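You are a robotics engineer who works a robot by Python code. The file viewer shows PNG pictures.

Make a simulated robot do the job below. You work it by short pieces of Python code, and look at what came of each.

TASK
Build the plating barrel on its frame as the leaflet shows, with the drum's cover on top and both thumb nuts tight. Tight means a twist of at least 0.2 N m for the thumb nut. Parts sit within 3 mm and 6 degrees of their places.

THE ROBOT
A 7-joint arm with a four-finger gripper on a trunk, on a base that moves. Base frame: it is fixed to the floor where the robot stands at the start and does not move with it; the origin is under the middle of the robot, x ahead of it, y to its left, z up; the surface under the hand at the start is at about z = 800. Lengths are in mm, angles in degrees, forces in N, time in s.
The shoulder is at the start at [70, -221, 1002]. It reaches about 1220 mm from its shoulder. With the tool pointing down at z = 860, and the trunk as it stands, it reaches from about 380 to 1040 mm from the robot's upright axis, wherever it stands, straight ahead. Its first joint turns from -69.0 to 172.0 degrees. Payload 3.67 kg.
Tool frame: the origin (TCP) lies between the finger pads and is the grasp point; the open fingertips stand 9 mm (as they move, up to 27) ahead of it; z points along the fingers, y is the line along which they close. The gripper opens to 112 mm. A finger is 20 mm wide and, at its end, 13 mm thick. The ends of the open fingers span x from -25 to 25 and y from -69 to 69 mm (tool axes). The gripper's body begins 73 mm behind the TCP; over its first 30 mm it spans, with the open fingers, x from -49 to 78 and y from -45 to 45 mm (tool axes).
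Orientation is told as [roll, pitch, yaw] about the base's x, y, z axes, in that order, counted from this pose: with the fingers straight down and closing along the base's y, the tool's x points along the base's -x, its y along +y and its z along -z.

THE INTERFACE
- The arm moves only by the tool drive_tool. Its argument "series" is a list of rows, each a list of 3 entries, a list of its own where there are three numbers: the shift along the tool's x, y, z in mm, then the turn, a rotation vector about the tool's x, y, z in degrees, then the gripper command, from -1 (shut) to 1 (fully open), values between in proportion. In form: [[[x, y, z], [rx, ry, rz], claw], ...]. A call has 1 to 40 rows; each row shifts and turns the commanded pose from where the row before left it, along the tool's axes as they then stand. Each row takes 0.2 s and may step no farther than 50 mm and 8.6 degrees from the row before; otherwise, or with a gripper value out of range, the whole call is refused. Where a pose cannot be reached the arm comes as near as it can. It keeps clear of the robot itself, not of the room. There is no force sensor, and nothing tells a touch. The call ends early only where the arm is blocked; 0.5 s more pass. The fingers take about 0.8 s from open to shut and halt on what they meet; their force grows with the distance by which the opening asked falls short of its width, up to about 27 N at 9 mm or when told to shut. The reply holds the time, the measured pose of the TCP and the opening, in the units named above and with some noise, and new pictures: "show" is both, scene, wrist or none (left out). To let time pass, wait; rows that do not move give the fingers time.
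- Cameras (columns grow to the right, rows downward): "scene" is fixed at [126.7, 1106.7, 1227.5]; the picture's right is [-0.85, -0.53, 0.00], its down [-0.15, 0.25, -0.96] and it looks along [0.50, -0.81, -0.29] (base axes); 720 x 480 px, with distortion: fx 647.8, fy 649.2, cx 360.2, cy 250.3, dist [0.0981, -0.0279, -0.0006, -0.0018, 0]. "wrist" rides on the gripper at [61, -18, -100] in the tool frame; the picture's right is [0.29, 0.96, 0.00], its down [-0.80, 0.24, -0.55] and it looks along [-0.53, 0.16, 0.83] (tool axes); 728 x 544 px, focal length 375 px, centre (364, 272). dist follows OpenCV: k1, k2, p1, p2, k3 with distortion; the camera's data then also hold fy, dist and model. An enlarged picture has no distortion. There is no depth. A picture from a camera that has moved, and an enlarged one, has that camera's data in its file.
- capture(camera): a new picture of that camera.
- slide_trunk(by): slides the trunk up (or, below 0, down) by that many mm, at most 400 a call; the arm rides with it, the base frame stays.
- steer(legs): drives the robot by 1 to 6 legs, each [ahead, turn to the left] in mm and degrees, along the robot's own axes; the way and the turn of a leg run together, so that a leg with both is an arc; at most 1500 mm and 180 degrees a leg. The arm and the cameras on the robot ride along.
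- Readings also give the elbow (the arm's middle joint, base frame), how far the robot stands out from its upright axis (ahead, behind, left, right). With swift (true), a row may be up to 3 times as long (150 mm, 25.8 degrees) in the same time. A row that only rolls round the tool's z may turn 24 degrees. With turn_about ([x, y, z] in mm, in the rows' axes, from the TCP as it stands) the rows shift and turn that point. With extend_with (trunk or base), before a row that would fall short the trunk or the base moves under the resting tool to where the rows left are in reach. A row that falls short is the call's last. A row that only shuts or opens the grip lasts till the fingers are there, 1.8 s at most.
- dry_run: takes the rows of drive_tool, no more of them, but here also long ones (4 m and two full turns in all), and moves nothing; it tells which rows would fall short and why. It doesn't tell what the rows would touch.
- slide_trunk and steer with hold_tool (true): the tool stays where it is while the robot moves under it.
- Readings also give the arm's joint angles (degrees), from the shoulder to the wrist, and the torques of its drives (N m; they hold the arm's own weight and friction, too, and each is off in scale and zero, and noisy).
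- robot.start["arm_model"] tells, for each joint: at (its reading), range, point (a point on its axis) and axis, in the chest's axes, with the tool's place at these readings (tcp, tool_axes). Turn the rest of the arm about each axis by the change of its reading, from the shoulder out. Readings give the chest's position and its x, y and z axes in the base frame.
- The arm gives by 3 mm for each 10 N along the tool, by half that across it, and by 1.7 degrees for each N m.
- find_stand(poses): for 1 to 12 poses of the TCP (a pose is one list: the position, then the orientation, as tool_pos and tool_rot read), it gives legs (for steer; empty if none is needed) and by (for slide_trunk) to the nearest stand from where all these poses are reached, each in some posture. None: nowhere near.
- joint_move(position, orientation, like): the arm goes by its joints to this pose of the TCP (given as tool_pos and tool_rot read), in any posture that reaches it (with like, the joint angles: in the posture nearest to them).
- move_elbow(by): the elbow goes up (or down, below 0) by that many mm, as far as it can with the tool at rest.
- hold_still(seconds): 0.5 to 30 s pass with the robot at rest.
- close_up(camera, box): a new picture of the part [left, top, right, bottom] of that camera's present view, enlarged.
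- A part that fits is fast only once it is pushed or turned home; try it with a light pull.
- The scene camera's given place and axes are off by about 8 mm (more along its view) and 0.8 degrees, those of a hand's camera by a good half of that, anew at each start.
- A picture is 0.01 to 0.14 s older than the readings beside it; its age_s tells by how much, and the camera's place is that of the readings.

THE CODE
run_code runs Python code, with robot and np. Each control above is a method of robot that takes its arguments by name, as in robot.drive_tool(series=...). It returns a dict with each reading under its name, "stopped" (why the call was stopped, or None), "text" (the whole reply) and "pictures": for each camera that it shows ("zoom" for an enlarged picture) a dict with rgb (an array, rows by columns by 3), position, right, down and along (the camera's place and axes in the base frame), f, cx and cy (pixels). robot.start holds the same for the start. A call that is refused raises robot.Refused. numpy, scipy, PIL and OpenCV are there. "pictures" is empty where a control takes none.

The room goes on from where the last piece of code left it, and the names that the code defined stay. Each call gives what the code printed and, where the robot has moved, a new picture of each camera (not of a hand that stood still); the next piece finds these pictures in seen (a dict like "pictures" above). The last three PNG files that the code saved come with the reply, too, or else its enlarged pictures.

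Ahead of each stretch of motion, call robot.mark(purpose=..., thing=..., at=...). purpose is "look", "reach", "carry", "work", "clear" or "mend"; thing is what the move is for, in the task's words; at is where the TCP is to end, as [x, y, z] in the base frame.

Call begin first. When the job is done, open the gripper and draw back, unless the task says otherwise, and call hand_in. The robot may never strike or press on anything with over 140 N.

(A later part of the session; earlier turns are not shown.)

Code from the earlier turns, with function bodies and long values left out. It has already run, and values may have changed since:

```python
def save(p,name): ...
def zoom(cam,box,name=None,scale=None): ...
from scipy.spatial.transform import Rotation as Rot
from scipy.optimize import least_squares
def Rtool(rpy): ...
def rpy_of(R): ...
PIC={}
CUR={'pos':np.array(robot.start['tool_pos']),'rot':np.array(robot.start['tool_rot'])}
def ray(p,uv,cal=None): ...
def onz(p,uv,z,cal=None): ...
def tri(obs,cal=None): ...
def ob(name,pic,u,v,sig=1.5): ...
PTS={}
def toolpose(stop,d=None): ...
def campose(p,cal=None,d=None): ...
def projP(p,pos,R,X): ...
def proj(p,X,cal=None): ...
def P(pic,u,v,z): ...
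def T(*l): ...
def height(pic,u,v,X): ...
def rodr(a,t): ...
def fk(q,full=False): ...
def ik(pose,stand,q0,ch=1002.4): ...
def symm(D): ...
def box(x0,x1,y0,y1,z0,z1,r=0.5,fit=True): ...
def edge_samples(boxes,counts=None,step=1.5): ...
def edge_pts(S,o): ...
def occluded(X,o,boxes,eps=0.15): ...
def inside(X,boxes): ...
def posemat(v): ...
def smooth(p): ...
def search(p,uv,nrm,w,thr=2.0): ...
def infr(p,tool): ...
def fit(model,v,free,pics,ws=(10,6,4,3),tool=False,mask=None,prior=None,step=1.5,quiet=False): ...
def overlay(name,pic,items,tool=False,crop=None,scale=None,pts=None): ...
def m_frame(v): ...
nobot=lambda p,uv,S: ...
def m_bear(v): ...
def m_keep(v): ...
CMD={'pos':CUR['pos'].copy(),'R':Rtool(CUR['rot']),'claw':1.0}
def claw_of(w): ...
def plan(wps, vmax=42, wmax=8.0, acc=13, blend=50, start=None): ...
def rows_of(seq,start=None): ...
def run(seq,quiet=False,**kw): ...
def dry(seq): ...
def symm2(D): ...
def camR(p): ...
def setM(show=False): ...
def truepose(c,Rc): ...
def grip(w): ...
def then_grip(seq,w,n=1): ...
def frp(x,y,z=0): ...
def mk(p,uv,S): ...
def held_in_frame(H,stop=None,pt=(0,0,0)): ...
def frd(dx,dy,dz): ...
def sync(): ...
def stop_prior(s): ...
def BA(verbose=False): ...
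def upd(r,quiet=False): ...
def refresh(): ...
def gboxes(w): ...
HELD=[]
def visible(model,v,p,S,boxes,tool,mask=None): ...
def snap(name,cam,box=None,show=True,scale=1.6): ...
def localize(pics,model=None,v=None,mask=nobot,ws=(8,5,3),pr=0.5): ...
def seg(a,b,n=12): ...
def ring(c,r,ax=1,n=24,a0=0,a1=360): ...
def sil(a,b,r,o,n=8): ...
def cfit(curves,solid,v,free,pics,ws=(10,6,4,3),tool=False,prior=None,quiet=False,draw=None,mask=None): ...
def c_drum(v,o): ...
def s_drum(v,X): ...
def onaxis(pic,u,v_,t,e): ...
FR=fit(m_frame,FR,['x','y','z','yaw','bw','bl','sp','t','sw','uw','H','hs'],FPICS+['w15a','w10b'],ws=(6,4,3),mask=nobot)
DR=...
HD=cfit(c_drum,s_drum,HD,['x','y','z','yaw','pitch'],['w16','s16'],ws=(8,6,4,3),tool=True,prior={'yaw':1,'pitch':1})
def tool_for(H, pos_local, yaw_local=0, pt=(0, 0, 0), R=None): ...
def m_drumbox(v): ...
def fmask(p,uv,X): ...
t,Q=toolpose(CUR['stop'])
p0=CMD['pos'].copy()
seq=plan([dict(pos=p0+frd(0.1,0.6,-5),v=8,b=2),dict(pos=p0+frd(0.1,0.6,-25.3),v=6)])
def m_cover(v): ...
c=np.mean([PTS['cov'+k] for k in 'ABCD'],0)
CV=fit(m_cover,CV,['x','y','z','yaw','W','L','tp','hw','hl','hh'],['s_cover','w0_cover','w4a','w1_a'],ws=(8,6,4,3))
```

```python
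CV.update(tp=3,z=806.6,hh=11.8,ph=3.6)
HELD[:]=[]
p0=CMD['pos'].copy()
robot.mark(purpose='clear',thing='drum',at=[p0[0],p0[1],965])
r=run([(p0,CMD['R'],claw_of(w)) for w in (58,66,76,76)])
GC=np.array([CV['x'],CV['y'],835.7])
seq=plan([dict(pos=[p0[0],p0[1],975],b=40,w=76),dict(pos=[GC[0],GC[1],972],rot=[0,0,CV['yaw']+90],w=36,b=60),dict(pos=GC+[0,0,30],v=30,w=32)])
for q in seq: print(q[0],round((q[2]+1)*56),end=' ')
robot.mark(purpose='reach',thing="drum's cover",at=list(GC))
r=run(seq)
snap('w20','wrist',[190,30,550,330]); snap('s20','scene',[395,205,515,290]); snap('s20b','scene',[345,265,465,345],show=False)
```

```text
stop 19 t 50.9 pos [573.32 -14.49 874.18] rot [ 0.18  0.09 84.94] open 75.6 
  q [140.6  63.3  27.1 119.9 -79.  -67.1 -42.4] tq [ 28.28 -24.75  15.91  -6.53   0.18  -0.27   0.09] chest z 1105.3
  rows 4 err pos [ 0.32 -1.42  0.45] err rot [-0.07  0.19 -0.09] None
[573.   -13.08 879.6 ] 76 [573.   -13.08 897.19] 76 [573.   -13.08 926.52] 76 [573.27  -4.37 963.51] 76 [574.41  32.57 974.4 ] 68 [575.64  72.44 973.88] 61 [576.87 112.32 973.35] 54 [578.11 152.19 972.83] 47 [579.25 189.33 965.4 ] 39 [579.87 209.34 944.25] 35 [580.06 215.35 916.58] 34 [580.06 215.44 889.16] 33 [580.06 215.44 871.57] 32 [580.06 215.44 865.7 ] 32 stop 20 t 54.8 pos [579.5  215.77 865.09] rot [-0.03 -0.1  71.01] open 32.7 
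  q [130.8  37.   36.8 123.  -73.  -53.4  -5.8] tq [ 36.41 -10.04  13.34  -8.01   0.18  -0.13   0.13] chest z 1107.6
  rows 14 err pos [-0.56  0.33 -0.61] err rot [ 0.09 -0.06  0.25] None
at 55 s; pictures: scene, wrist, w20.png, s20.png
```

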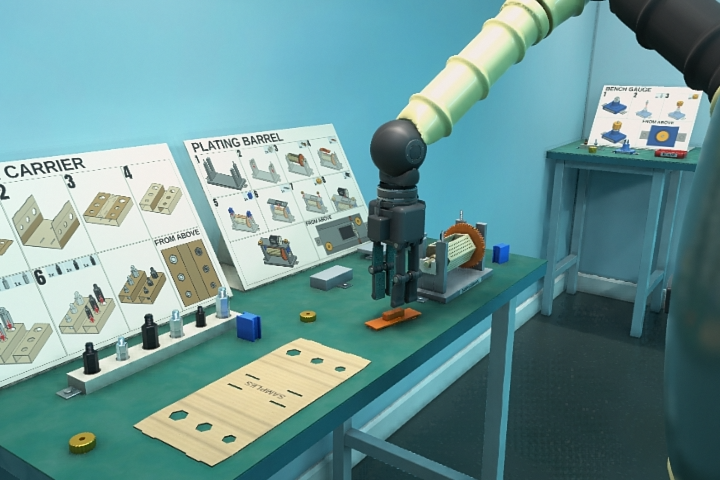

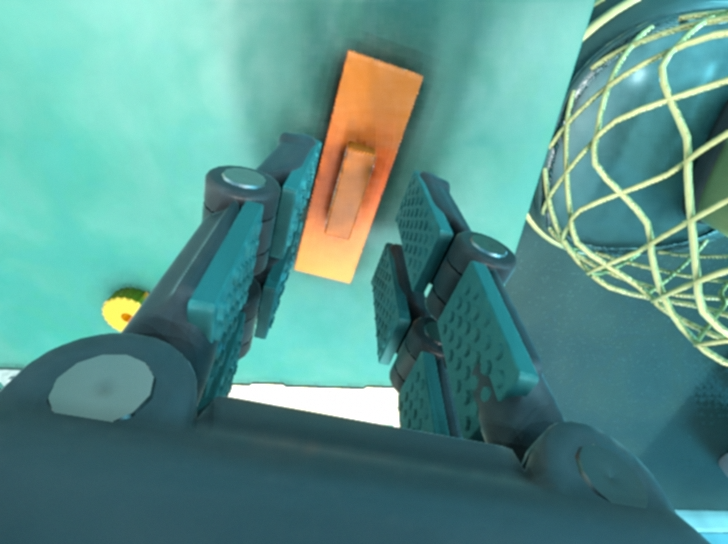

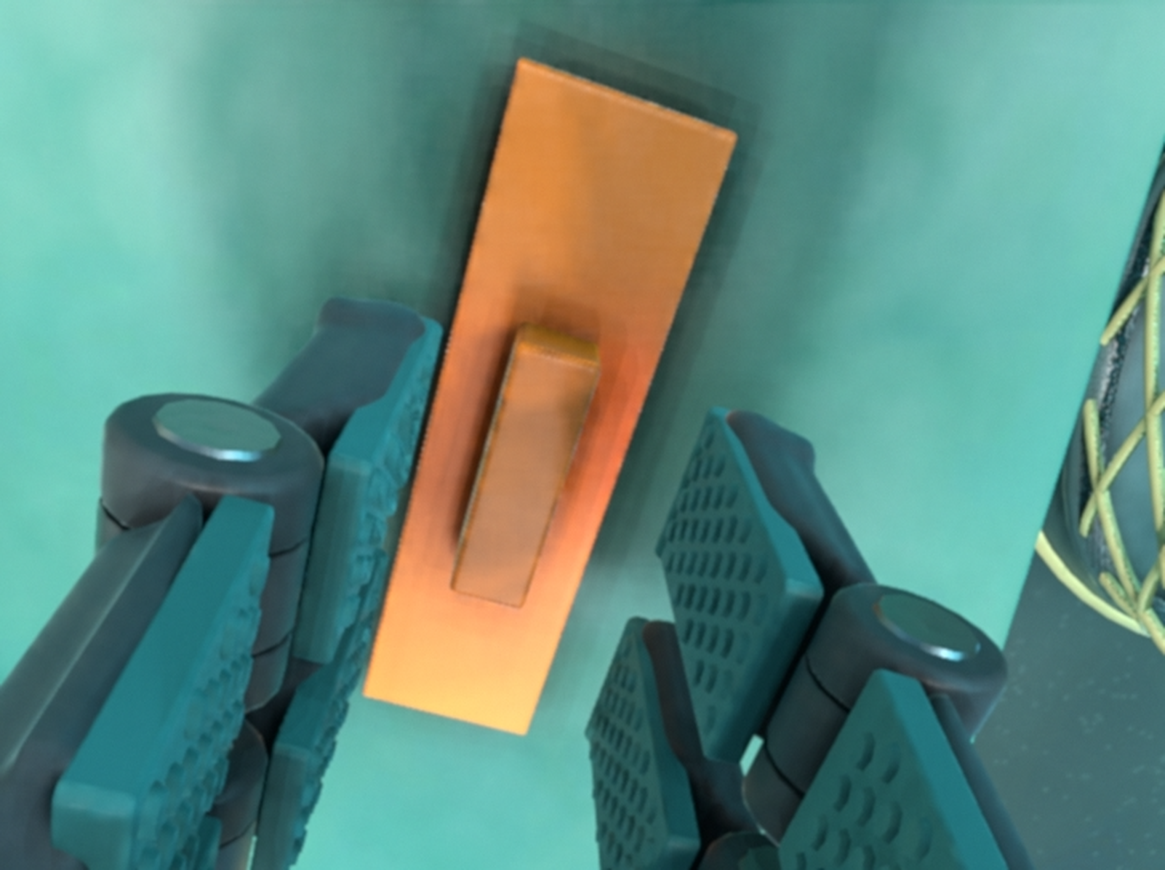

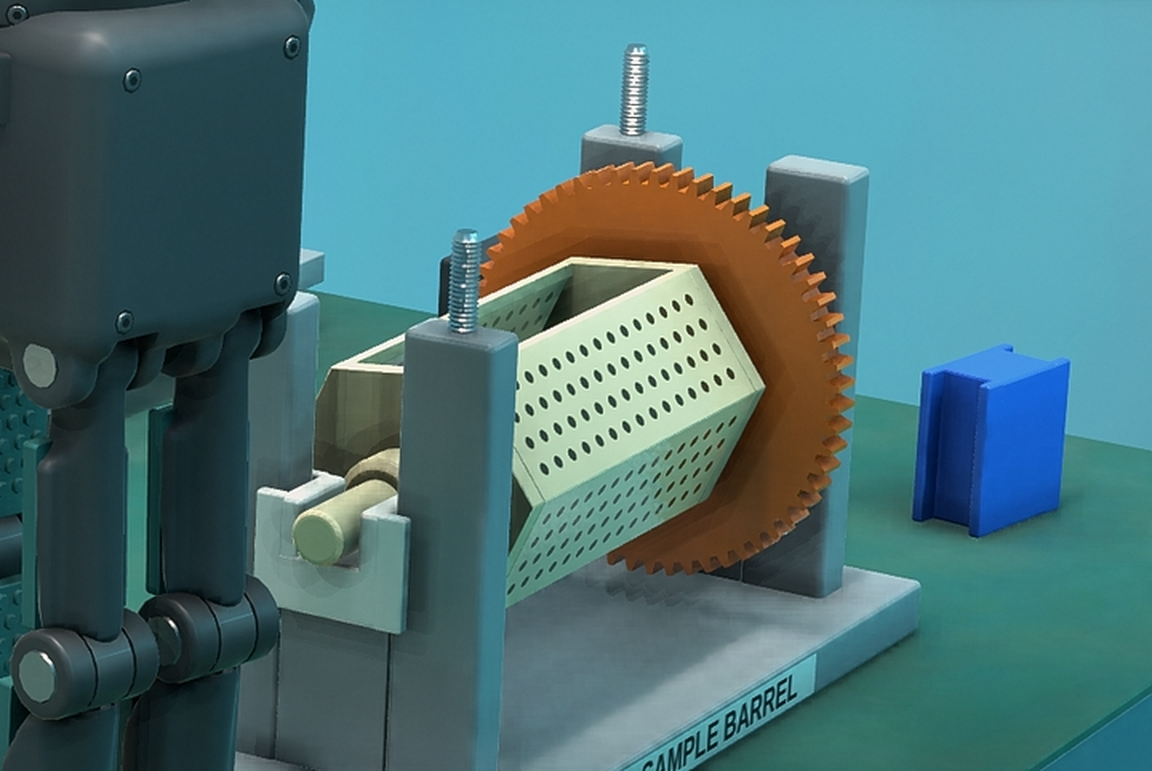

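```python
c=frp(0,7.5,63.6); DW=dict(DR,x=c[0],y=c[1],z=c[2],yaw=FR['yaw'],pitch=0,roll=0)
D18=cfit(c_drum,s_drum,DW,['x','z','pitch'],['s18'],ws=(6,4,3),mask=fmask)
DW['pitch']=6
D20=cfit(c_drum,s_drum,DW,['x','z','pitch'],['s20'],ws=(8,6,4,3),mask=fmask,draw={'a.png':'s20'})
def inframe(v):
    h,Rh=posemat(v); f,Rf=posemat(FR); return Rf.T@(h-f),Rot.from_matrix(Rf.T@Rh).as_euler('xyz',degrees=True)
print(inframe(D18),inframe(D20))
C2=fit(m_cover,CV,['x','y','yaw'],['w20'],ws=(8,6,4,3))
```

```text
{'x': 573.9, 'z': 863.71, 'pitch': 0.01} n [118] med 0.25
{'x': 574.2, 'z': 863.83, 'pitch': 6.47} n [184] med 0.31
(array([-0.07,  7.49, 64.54]), array([-0.  ,  0.01, -0.  ])) (array([ 0.23,  7.52, 64.67]), array([-0.  ,  6.47,  0.  ]))
{'x': 580.02, 'y': 215.65, 'yaw': -19.2} n [193] med 0.44
at 55 s; pictures: a.png
```

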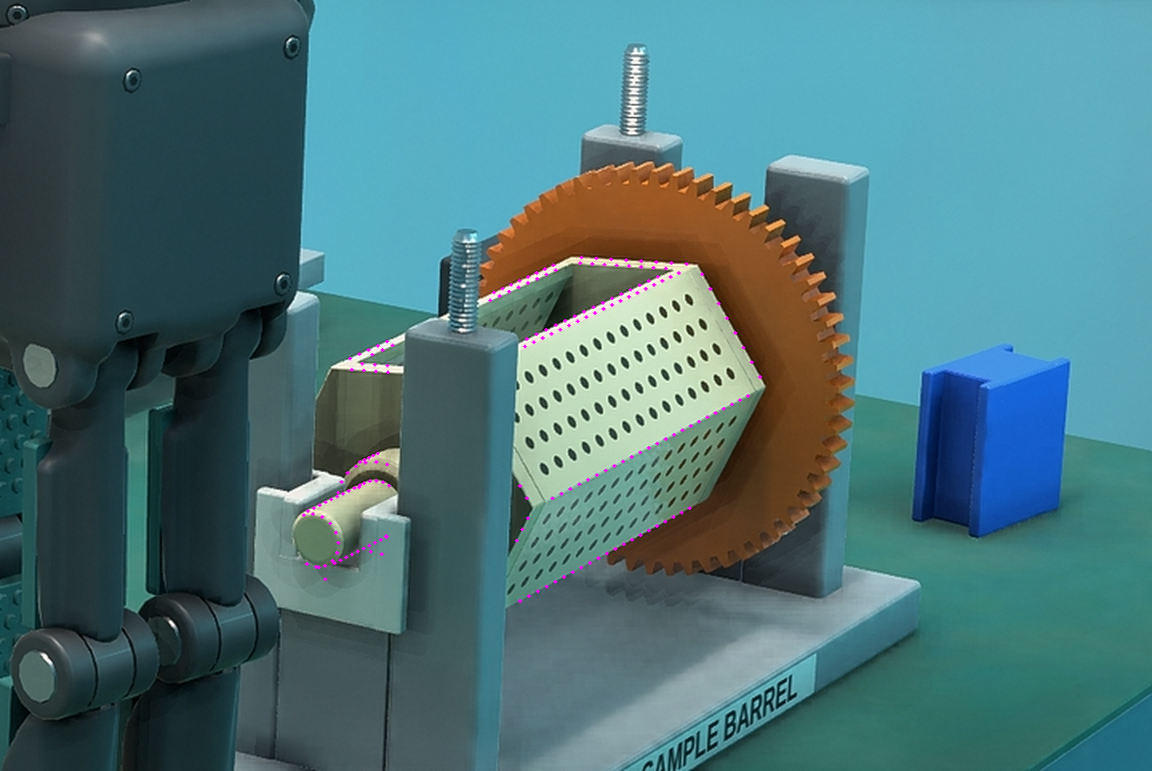

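```python
GC=np.array([580.3,215.5,835.9])
seq=plan([dict(pos=GC+[0,0,12],rot=[0,0,70.7],w=28,b=5),dict(pos=GC,v=12,w=25)])
r=run(then_grip(seq,0))
snap('w21','wrist',[190,30,550,330]); snap('s21','scene',[395,205,515,290],show=False); snap('s21b','scene',[345,265,465,345])
D21=cfit(c_drum,s_drum,D20,['x','z','pitch'],['s21'],ws=(8,6,4,3),mask=fmask); print(inframe(D21))
```

```text
stop 21 t 56.4 pos [580.58 215.08 836.57] rot [ 0.09 -0.12 71.03] open 12.3 
  q [128.6  35.8  35.3 122.7 -75.3 -50.7  -4.5] tq [37.02 -8.61 12.3  -7.59  0.05 -0.37  0.06] chest z 1107.6
  rows 5 err pos [ 0.28 -0.42  0.67] err rot [0.14 0.05 0.33] None
{'x': 574.18, 'z': 863.83, 'pitch': 6.48} n [179] med 0.29
(array([ 0.21,  7.52, 64.67]), array([-0.  ,  6.48, -0.  ]))
at 56 s; pictures: scene, wrist, w21.png, s21b.png
```

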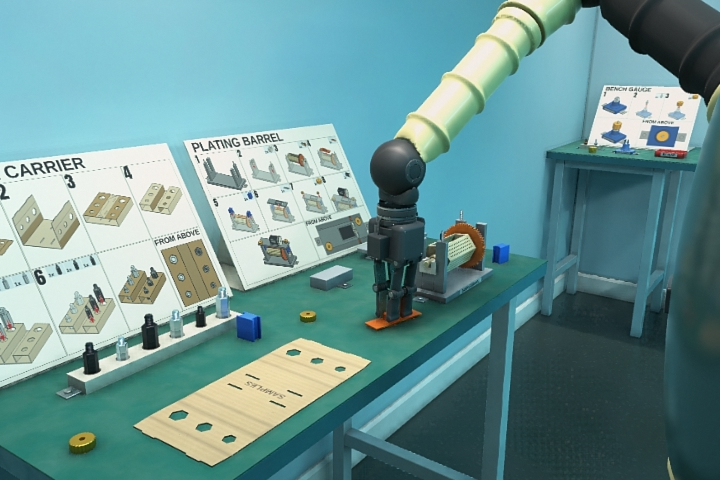

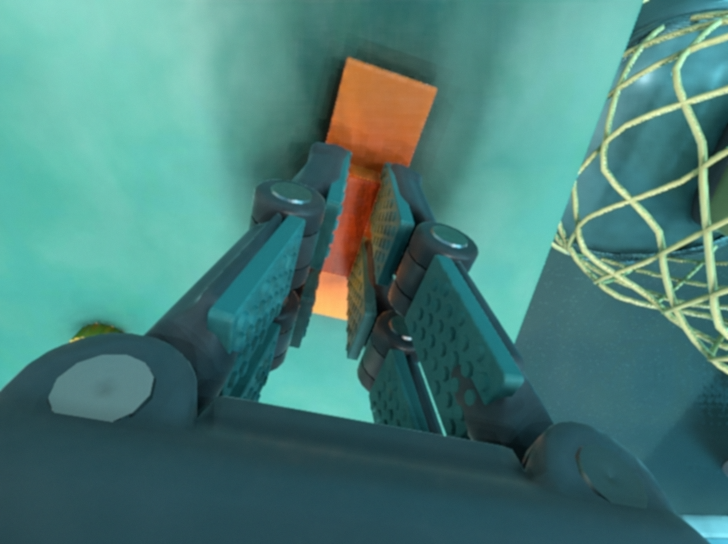

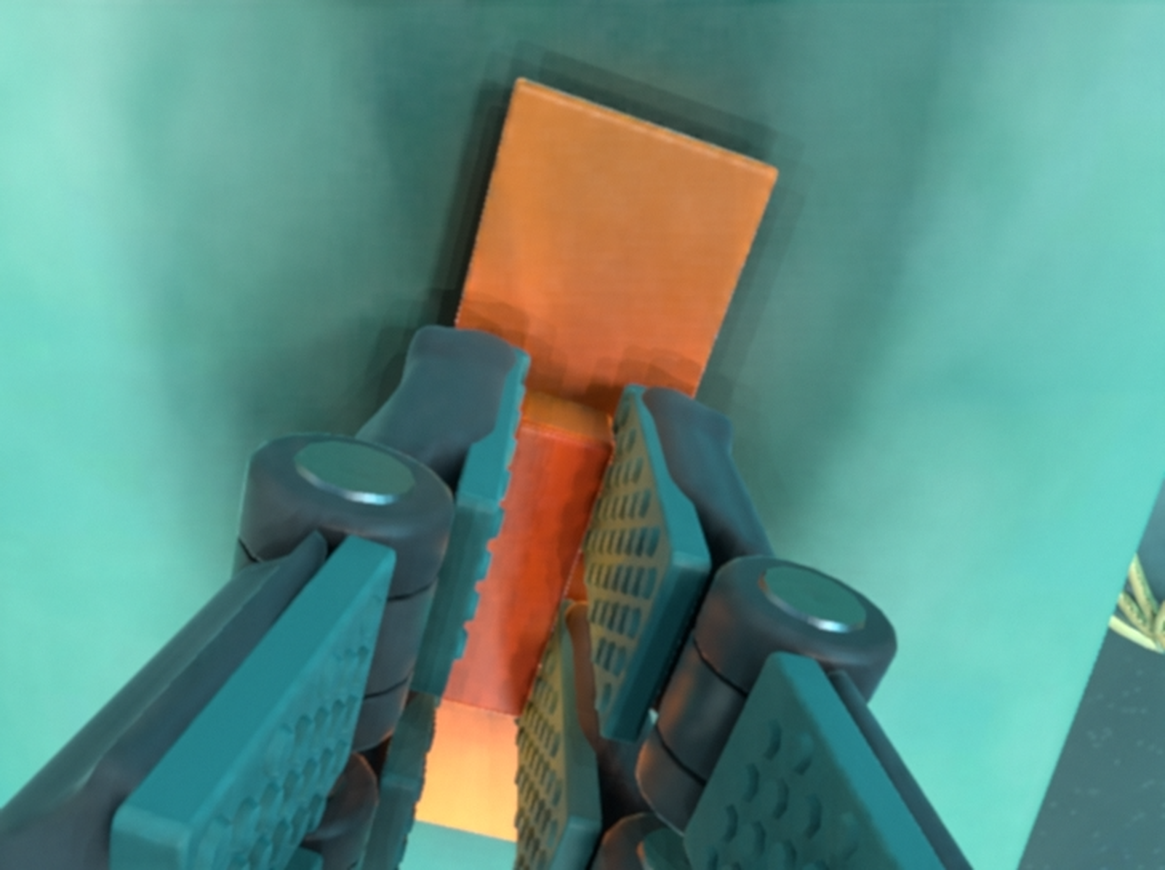

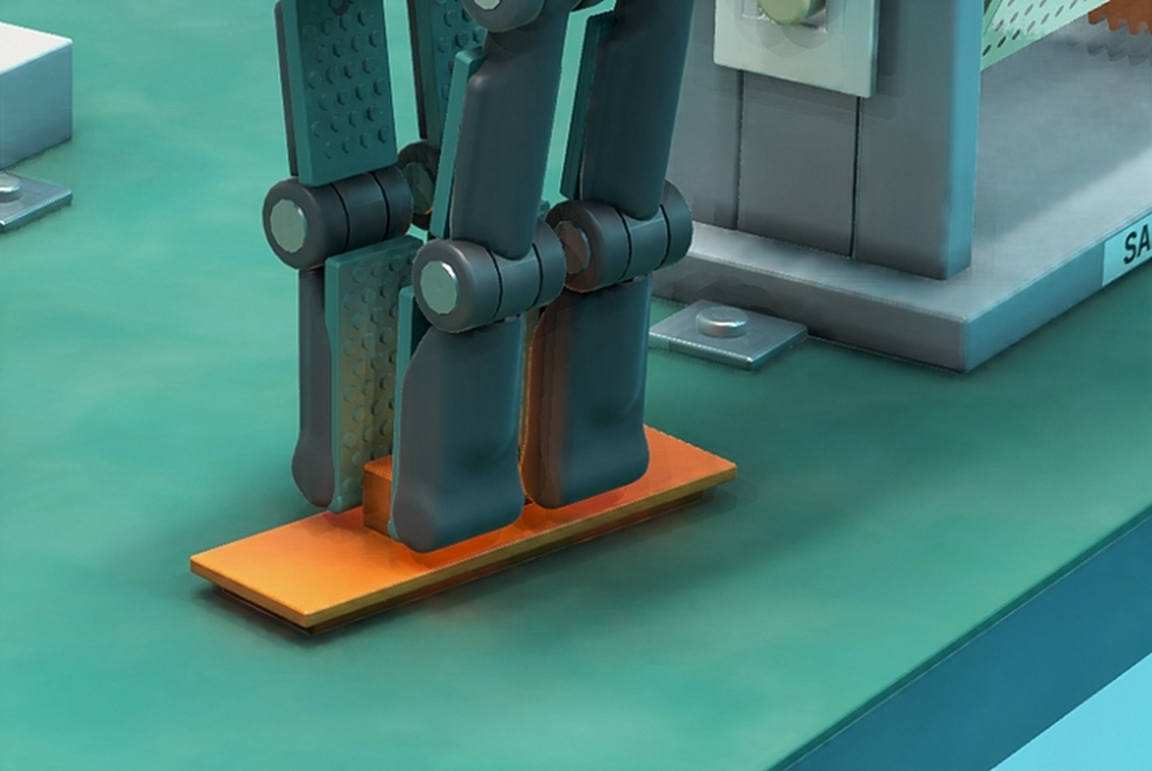

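```python
def to_tool(v,stop=None):
    t,Q=toolpose(stop or CUR['stop']); h,Rh=posemat(v); a=Q.T@(h-t); e=Rot.from_matrix(Q.T@Rh).as_euler('xyz',degrees=True)
    return dict(v,x=a[0],y=a[1],z=a[2],roll=e[0],pitch=e[1],yaw=e[2])
def to_world(v,stop=None):
    t,Q=toolpose(stop or CUR['stop']); h,Rh=posemat(v); a=t+Q@h; e=Rot.from_matrix(Q@Rh).as_euler('xyz',degrees=True)
    return dict(v,x=a[0],y=a[1],z=a[2],roll=e[0],pitch=e[1],yaw=e[2])
HC=to_tool(CV); print({k:round(HC[k],2) for k in ['x','y','z','roll','pitch','yaw']})
top=lambda p,uv,S:S[:,2]>-0.5
HC=fit(m_cover,HC,['x','y','z','yaw'],['w21'],ws=(8,6,4,3),tool=True,mask=lambda p,uv,S:(S[:,13]==0)&(S[:,2]>-0.5)&((S[:,1]<-28)|((S[:,1]>50)&(np.abs(S[:,0])<4))),prior={'z':0.2},step=0.8)
dpos,dR=posemat(D21)
RC=dR@Rtool([0,0,90])
def cover_tcp(dy,dz,R): 
    h,Rh=posemat(HC); return dpos+dR@np.array([0,dy,25.95+3+dz])-R@h
hov=cover_tcp(1.5,10,RC); hi=cover_tcp(4,45,RC); print(hov,hi,rpy_of(RC))
p0=CMD['pos'].copy()
seq=plan([dict(pos=[p0[0],p0[1],985],b=45),dict(pos=[hi[0],hi[1],992],R=RC,b=20),dict(pos=hi,v=22,b=8),dict(pos=hov,v=14)])
for q in seq: print(q[0],end=' ')
robot.mark(purpose='carry',thing="drum's cover",at=list(cover_tcp(0,0,RC)))
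r=run(seq)
HELD[:]=[(m_cover,HC)]
snap('w22','wrist',[190,0,550,270]); snap('s22','scene',[400,195,520,275]); snap('s22a','scene',[405,135,525,215],show=False); snap('w22b','wrist',None,show=False)
```

```text
{'x': np.float64(-0.1), 'y': np.float64(0.56), 'z': np.float64(29.98), 'roll': np.float64(179.88), 'pitch': np.float64(0.09), 'yaw': np.float64(-89.73)}
{'x': 0.14, 'y': 0.1, 'z': 29.45, 'yaw': -89.79} n [64] med 0.11
[582.12   2.31 931.78] [586.27   4.46 966.56] [ 6.48  0.   85.03]
[580.3  215.5  841.81] [580.3  215.5  859.55] [580.3 215.5 889.1] [580.3  215.5  928.27] [580.47 209.36 967.32] [581.42 175.84 986.15] [582.55 135.83 987.64] [583.69  95.82 988.97] [584.82  55.82 990.3 ] [585.76  22.42 991.37] [586.27   4.56 981.06] [585.86   4.24 964.02] [584.39   3.48 950.78] [582.82   2.67 937.64] [582.12   2.31 931.78] stop 22 t 59.9 pos [583.21   1.88 931.68] rot [ 6.44  0.15 85.  ] open 12.1 
  q [140.6  59.9  32.  115.8 -68.7 -75.1 -45.6] tq [ 31.29 -23.52  16.9   -7.56   0.32  -0.51   0.21] chest z 1107.9
  rows 15 err pos [ 1.1  -0.42 -0.1 ] err rot [-0.15 -0.03 -0.03] None
at 60 s; pictures: scene, wrist, w22.png, s22.png
```

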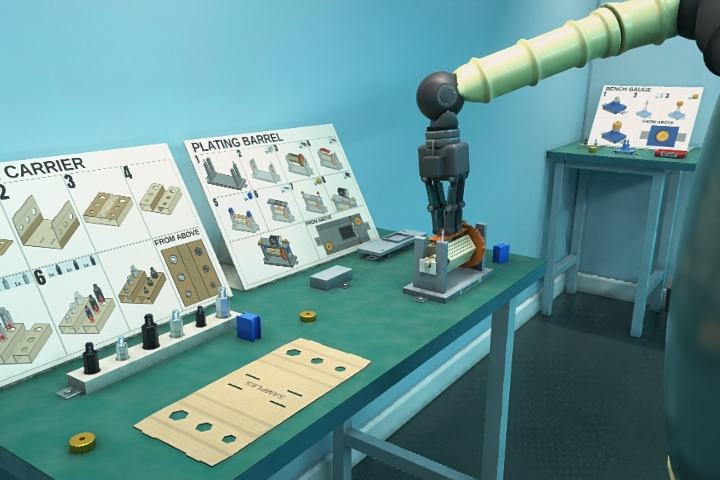

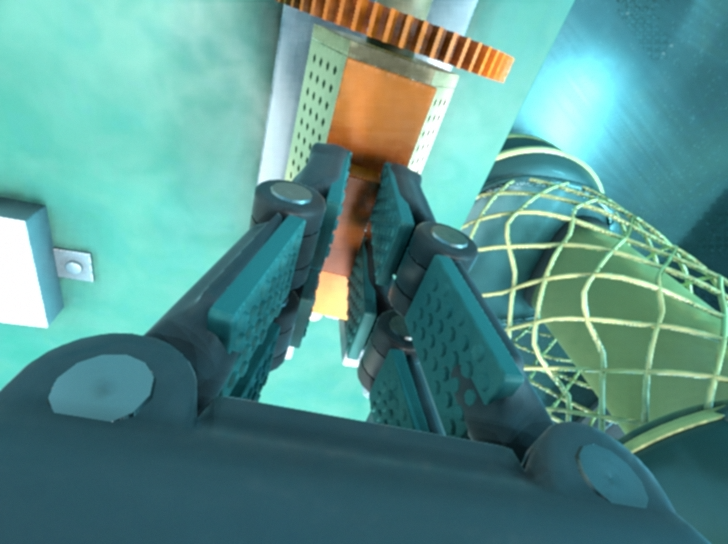

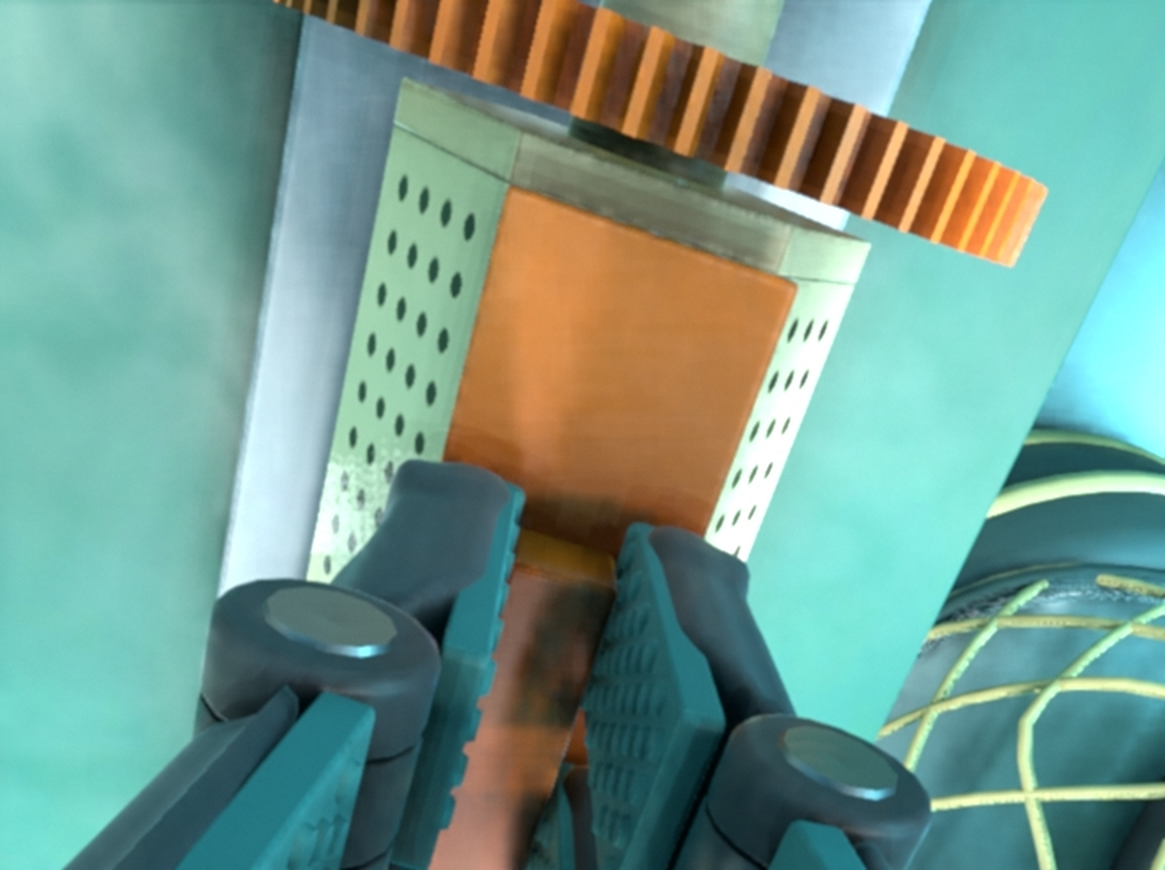

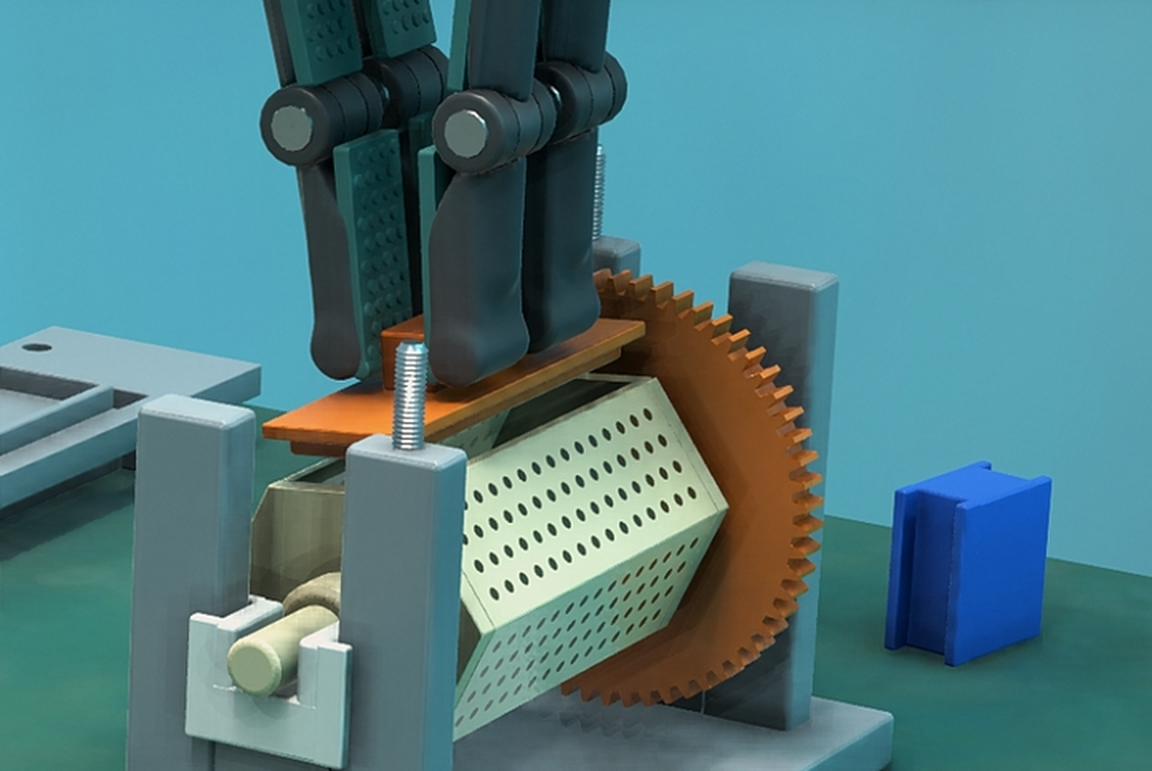

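```python
def c_drum2(v,o):
    Rh,L=v['Rh'],v['L']; V=[np.array([Rh*np.cos(a),0,Rh*np.sin(a)]) for a in np.radians(np.arange(0,360,60))]; ey=np.array([0,1.,0]); C=[]
    for i in (0,3): C.append(seg(V[i]-ey*L/2,V[i]+ey*(-10),24))
    for i in (1,2): C.append(seg(V[i]-ey*L/2,V[i]-ey*47.5,4))
    for i in (0,2): C.append(seg(V[i]-ey*47.5,V[i+1]-ey*47.5,12))
    for i in (0,1,2): C.append(seg(V[i]-ey*L/2,V[i+1]-ey*L/2,12))
    return C
def s_drum2(v,X): return s_drum(dict(v,Rg=0),X)
def cmask(H):
    def m(p,uv,X):
        t,Q=posemat(m.v); a,A=posemat(H); pos,R=infr(p,True); return ~occluded(((X@Q.T+t)-a)@A,A.T@(pos-a),m_cover(H),eps=-0.5)
    return m
HC=fit(m_cover,HC,['x','y','yaw'],['w22'],ws=(6,4,3),tool=True,mask=lambda p,uv,S:(S[:,13]==0)&(S[:,2]>-0.5)&((S[:,1]<-28)),step=0.8)
DT=to_tool(D21); m=cmask(HC); m.v=DT
print({k:round(DT[k],2) for k in ['x','y','z','roll','pitch','yaw']})
DT=cfit(c_drum2,s_drum2,DT,['x','y'],['w22'],ws=(10,6,4,3),tool=True,mask=m,draw={'a.png':'w22'})
def rel(a,b):
    p,A=posemat(a); q,B=posemat(b); return B.T@(p-q),Rot.from_matrix(B.T@A).as_euler('xyz',degrees=True)
print('wrist: cover in drum',rel(HC,DT))
CW=to_world(HC)
def fmaskS(model_v):
    def m(p,uv,S):
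        t,Q=posemat(model_v); f,Rf=posemat(FR); pos,R=campose(p); Xl=((S[:,:3]@Q.T+t)-f)@Rf
        return ~occluded(Xl,Rf.T@(pos-f),m_frame(FR)+[box(-26,-19,77,83,100,130)],eps=-0.6)
    return m
CW=fit(m_cover,CW,['x','z','tp','ph','pw','pl'],['s22'],ws=(6,4,3),mask=fmaskS(CW),step=0.8,prior={'tp':0.3,'ph':1,'pw':1,'pl':1})
print('scene: cover in drum',rel(CW,D21))
overlay('b.png','s22',[(m_cover,CW)],crop=(450,550,1450,1100),scale=3.2)
```

```text
{'x': -0.22, 'y': 0.82, 'yaw': -90.72} n [53] med 0.26
{'x': np.float64(1.14), 'y': np.float64(1.29), 'z': np.float64(68.43), 'roll': np.float64(-179.85), 'pitch': np.float64(-0.05), 'yaw': np.float64(-90.04)}
{'x': 2.13, 'y': 0.15} n [108] med 0.37
wrist: cover in drum (array([-0.7 ,  2.45, 38.97]), array([-0.27, -0.14,  0.68]))
{'x': 579.0, 'z': 901.88, 'tp': 2.8, 'ph': 3.92, 'pw': 24.79, 'pl': 92.77} n [83] med 0.34
scene: cover in drum (array([ 0.38,  1.45, 38.34]), array([-0.27, -0.14,  0.68]))
at 60 s; pictures: a.png, b.png
```

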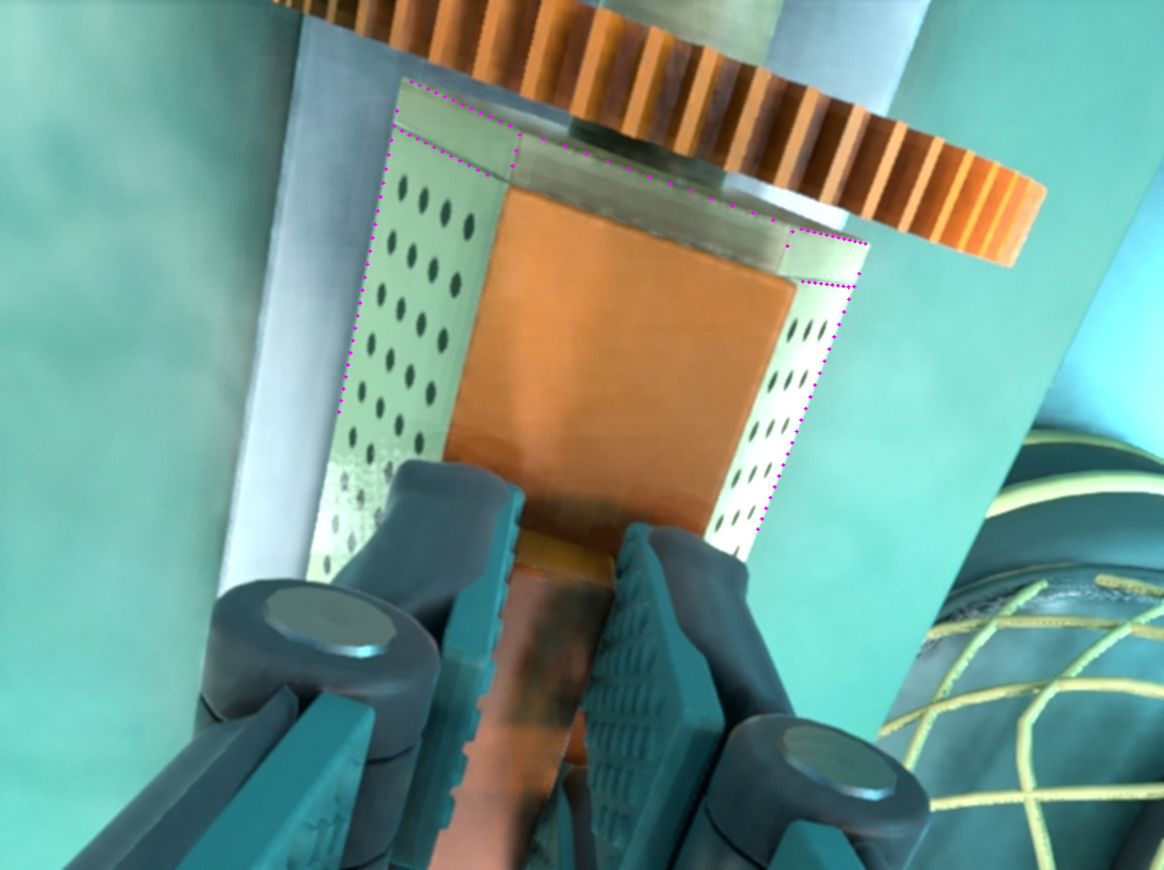

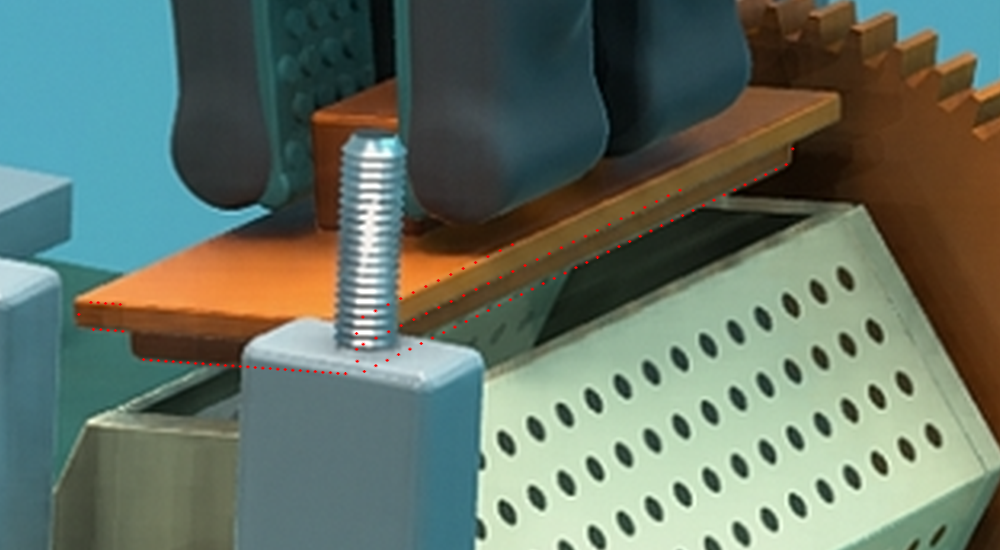

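```python
def pfit(v,free,obs,tool=False,prior=None):
    # obs: (pic, local point, u, v)
    v0=dict(v)
    def res(x):
        u=dict(v); u.update(zip(free,x)); t,Q=posemat(u); r=[]
        for pn,X,a,b in obs:
            p=PIC[pn]; r+=list(projP(p,*infr(p,tool),t+Q@np.array(X,float))[0]*p['scale']-[a,b])
        return np.array(r+[(u[k]-v0[k])/(prior or {}).get(k,20.) for k in free])
    s=least_squares(res,[v[k] for k in free]); u=dict(v); u.update(zip(free,map(float,s.x))); print({k:round(u[k],2) for k in free},'res',s.fun[:-len(free)]); return u
HC.update(y=0.1,yaw=-89.8)
HC=fit(m_cover,HC,['x','y'],['w22'],ws=(6,4,3),tool=True,mask=lambda p,uv,S:(S[:,13]==0)&(S[:,2]>-0.5)&((S[:,1]<-28)),step=0.8)
print('wrist',rel(HC,DT))
CW=to_world(HC); CW['y']+=1.0
CW=pfit(CW,['x','z'],[('s22',(14.9,50.9,-0.1),262.5,423.5),('s22',(-14.9,-50.9,-0.1),645,321.5)])
D22=pfit(D21,['x','z'],[('s22',(15,52.55,25.95),270,485),('s22',(-15,-52.55,25.95),656.5,378)])
print('scene',rel(CW,D22),rel(CW,D21))
```

```text
{'x': -0.25, 'y': 0.2} n [53] med 0.46
wrist (array([-0.08,  2.48, 38.97]), array([-0.26, -0.14, -0.24]))
{'x': 578.48, 'z': 902.22} res [-0.83  1.55  0.83 -1.61]
{'x': 573.79, 'z': 864.03} res [-1.53  1.32  1.55 -1.36]
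scene (array([ 0.15,  2.41, 38.46]), array([-0.26, -0.14, -0.24])) (array([-0.26,  2.38, 38.61]), array([-0.26, -0.14, -0.24]))
at 60 s; pictures: none, as the robot has not moved
```

```python
p0=CMD['pos'].copy(); R1=Rot.from_rotvec(np.radians(0.2)*dR[:,2]).as_matrix()@CMD['R']
seq=plan([dict(pos=p0+dR@np.array([0,-2.4,-3]),R=R1,v=5,b=1.5),dict(pos=p0+dR@np.array([0,-2.4,-10.3]),v=4)])
r=run(seq)
snap('w23','wrist',[190,0,550,270]); snap('s23','scene',[400,195,520,275])
```

```text
stop 23 t 60.9 pos [580.78  -0.79 922.13] rot [ 6.58 -0.04 85.49] open 12.1 
  q [140.1  60.2  31.5 115.9 -69.3 -74.4 -46.2] tq [ 30.19 -23.09  15.63  -7.72   0.09  -0.44   0.11] chest z 1107.9
  rows 3 err pos [ 0.03 -0.81  0.58] err rot [0.03 0.09 0.26] None
at 62 s; pictures: scene, wrist, w23.png, s23.png
```

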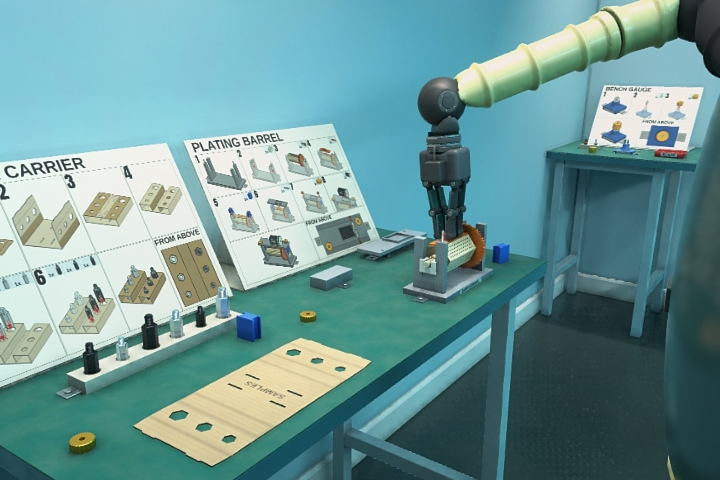

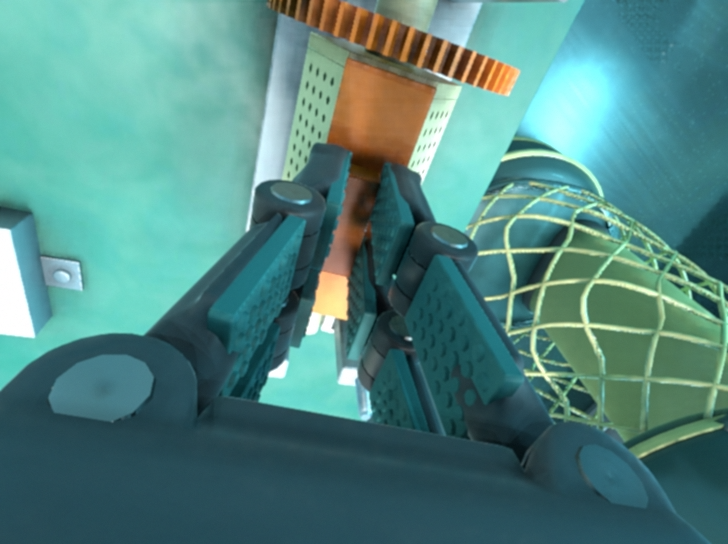

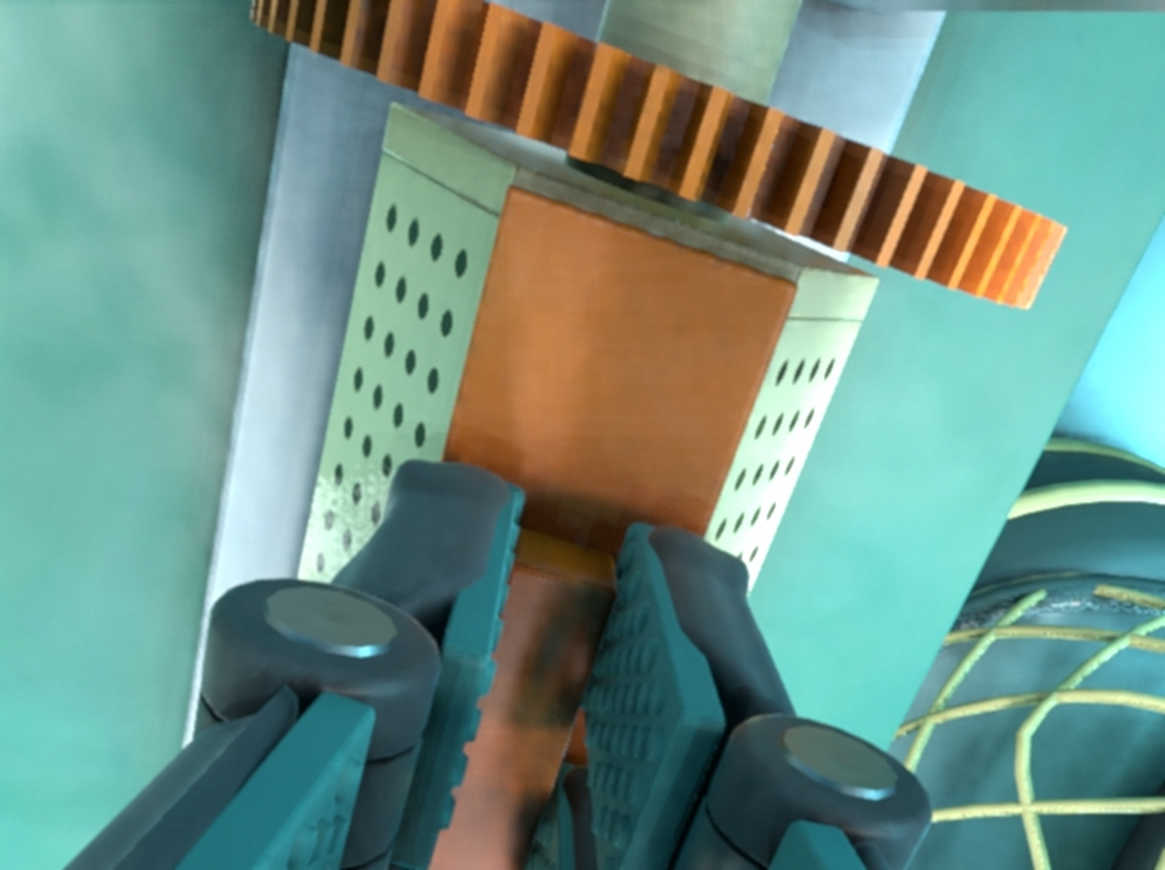

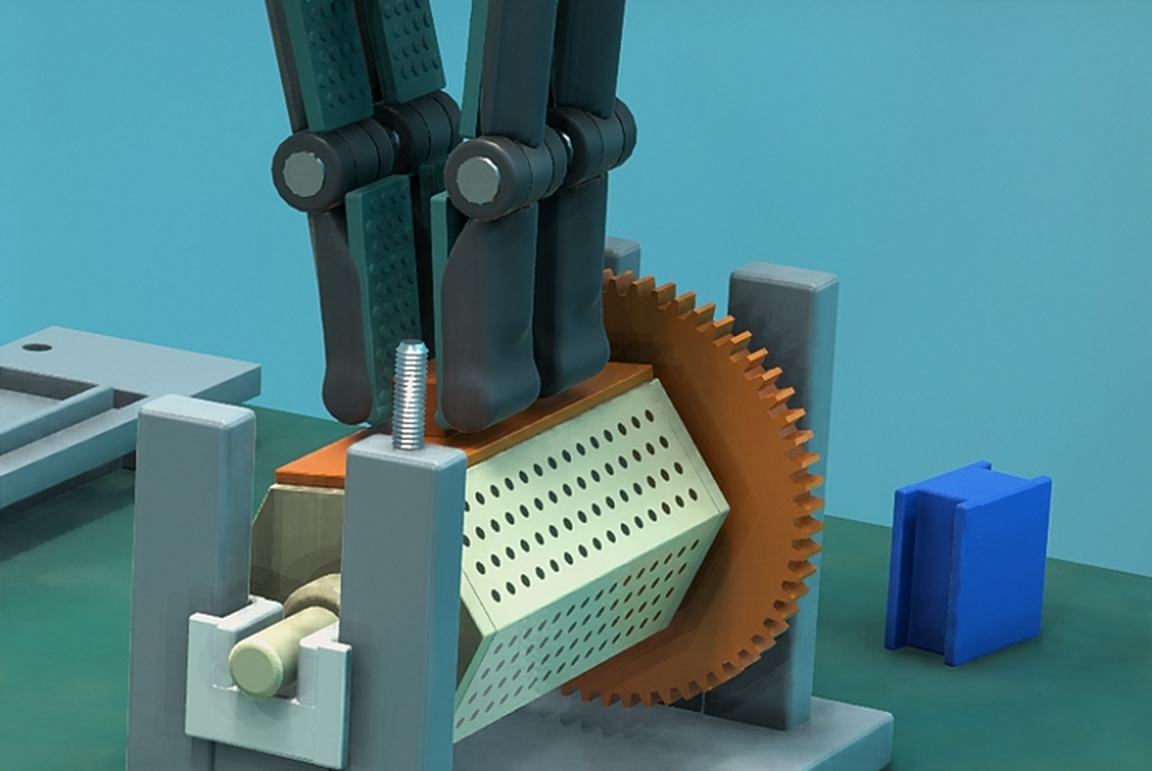

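```python
p0=CMD['pos'].copy(); Rc0=CMD['R'].copy(); ctr=dpos-[0,0,2.5]; ax=dR[:,1]
seq=[]
for f,dz in [(0.12,0.3),(0.38,0.7),(0.68,1.1),(0.92,1.6),(1,2.4),(1,2.4),(1,0.0)]:
    Q=Rot.from_rotvec(np.radians(-6.5*f)*ax).as_matrix(); seq.append((ctr+Q@(p0-ctr)-[0,0,dz],Q@Rc0,-1.0))
robot.mark(purpose='work',thing="drum's cover (turn it to the top, press it home)",at=list(seq[-1][0]))
r=run(seq)
snap('s24','scene',[400,195,520,275]); snap('w24','wrist',[190,0,550,270])
DW=dict(D21,pitch=0); D24=cfit(c_drum,s_drum,DW,['x','z','pitch'],['s24'],ws=(6,4,3),mask=lambda p,uv,X:fmask(p,uv,X)&(X[:,2]<24)); print(inframe(D24))
```

```text
stop 24 t 63.8 pos [574.71  -0.77 922.6 ] rot [-0.07 -0.02 85.46] open 12.1 
  q [143.2  63.   30.  120.3 -75.8 -71.1 -42.4] tq [ 27.66 -25.41  14.92  -7.49   0.23  -0.26   0.11] chest z 1107.8
  rows 7 err pos [ 0.79 -1.38  0.69] err rot [ 0.02 -0.05  0.22] None
{'x': 573.53, 'z': 863.75, 'pitch': -0.3} n [111] med 0.17
(array([-0.45,  7.46, 64.59]), array([ 0. , -0.3, -0. ]))
at 65 s; pictures: scene, wrist, s24.png, w24.png
```

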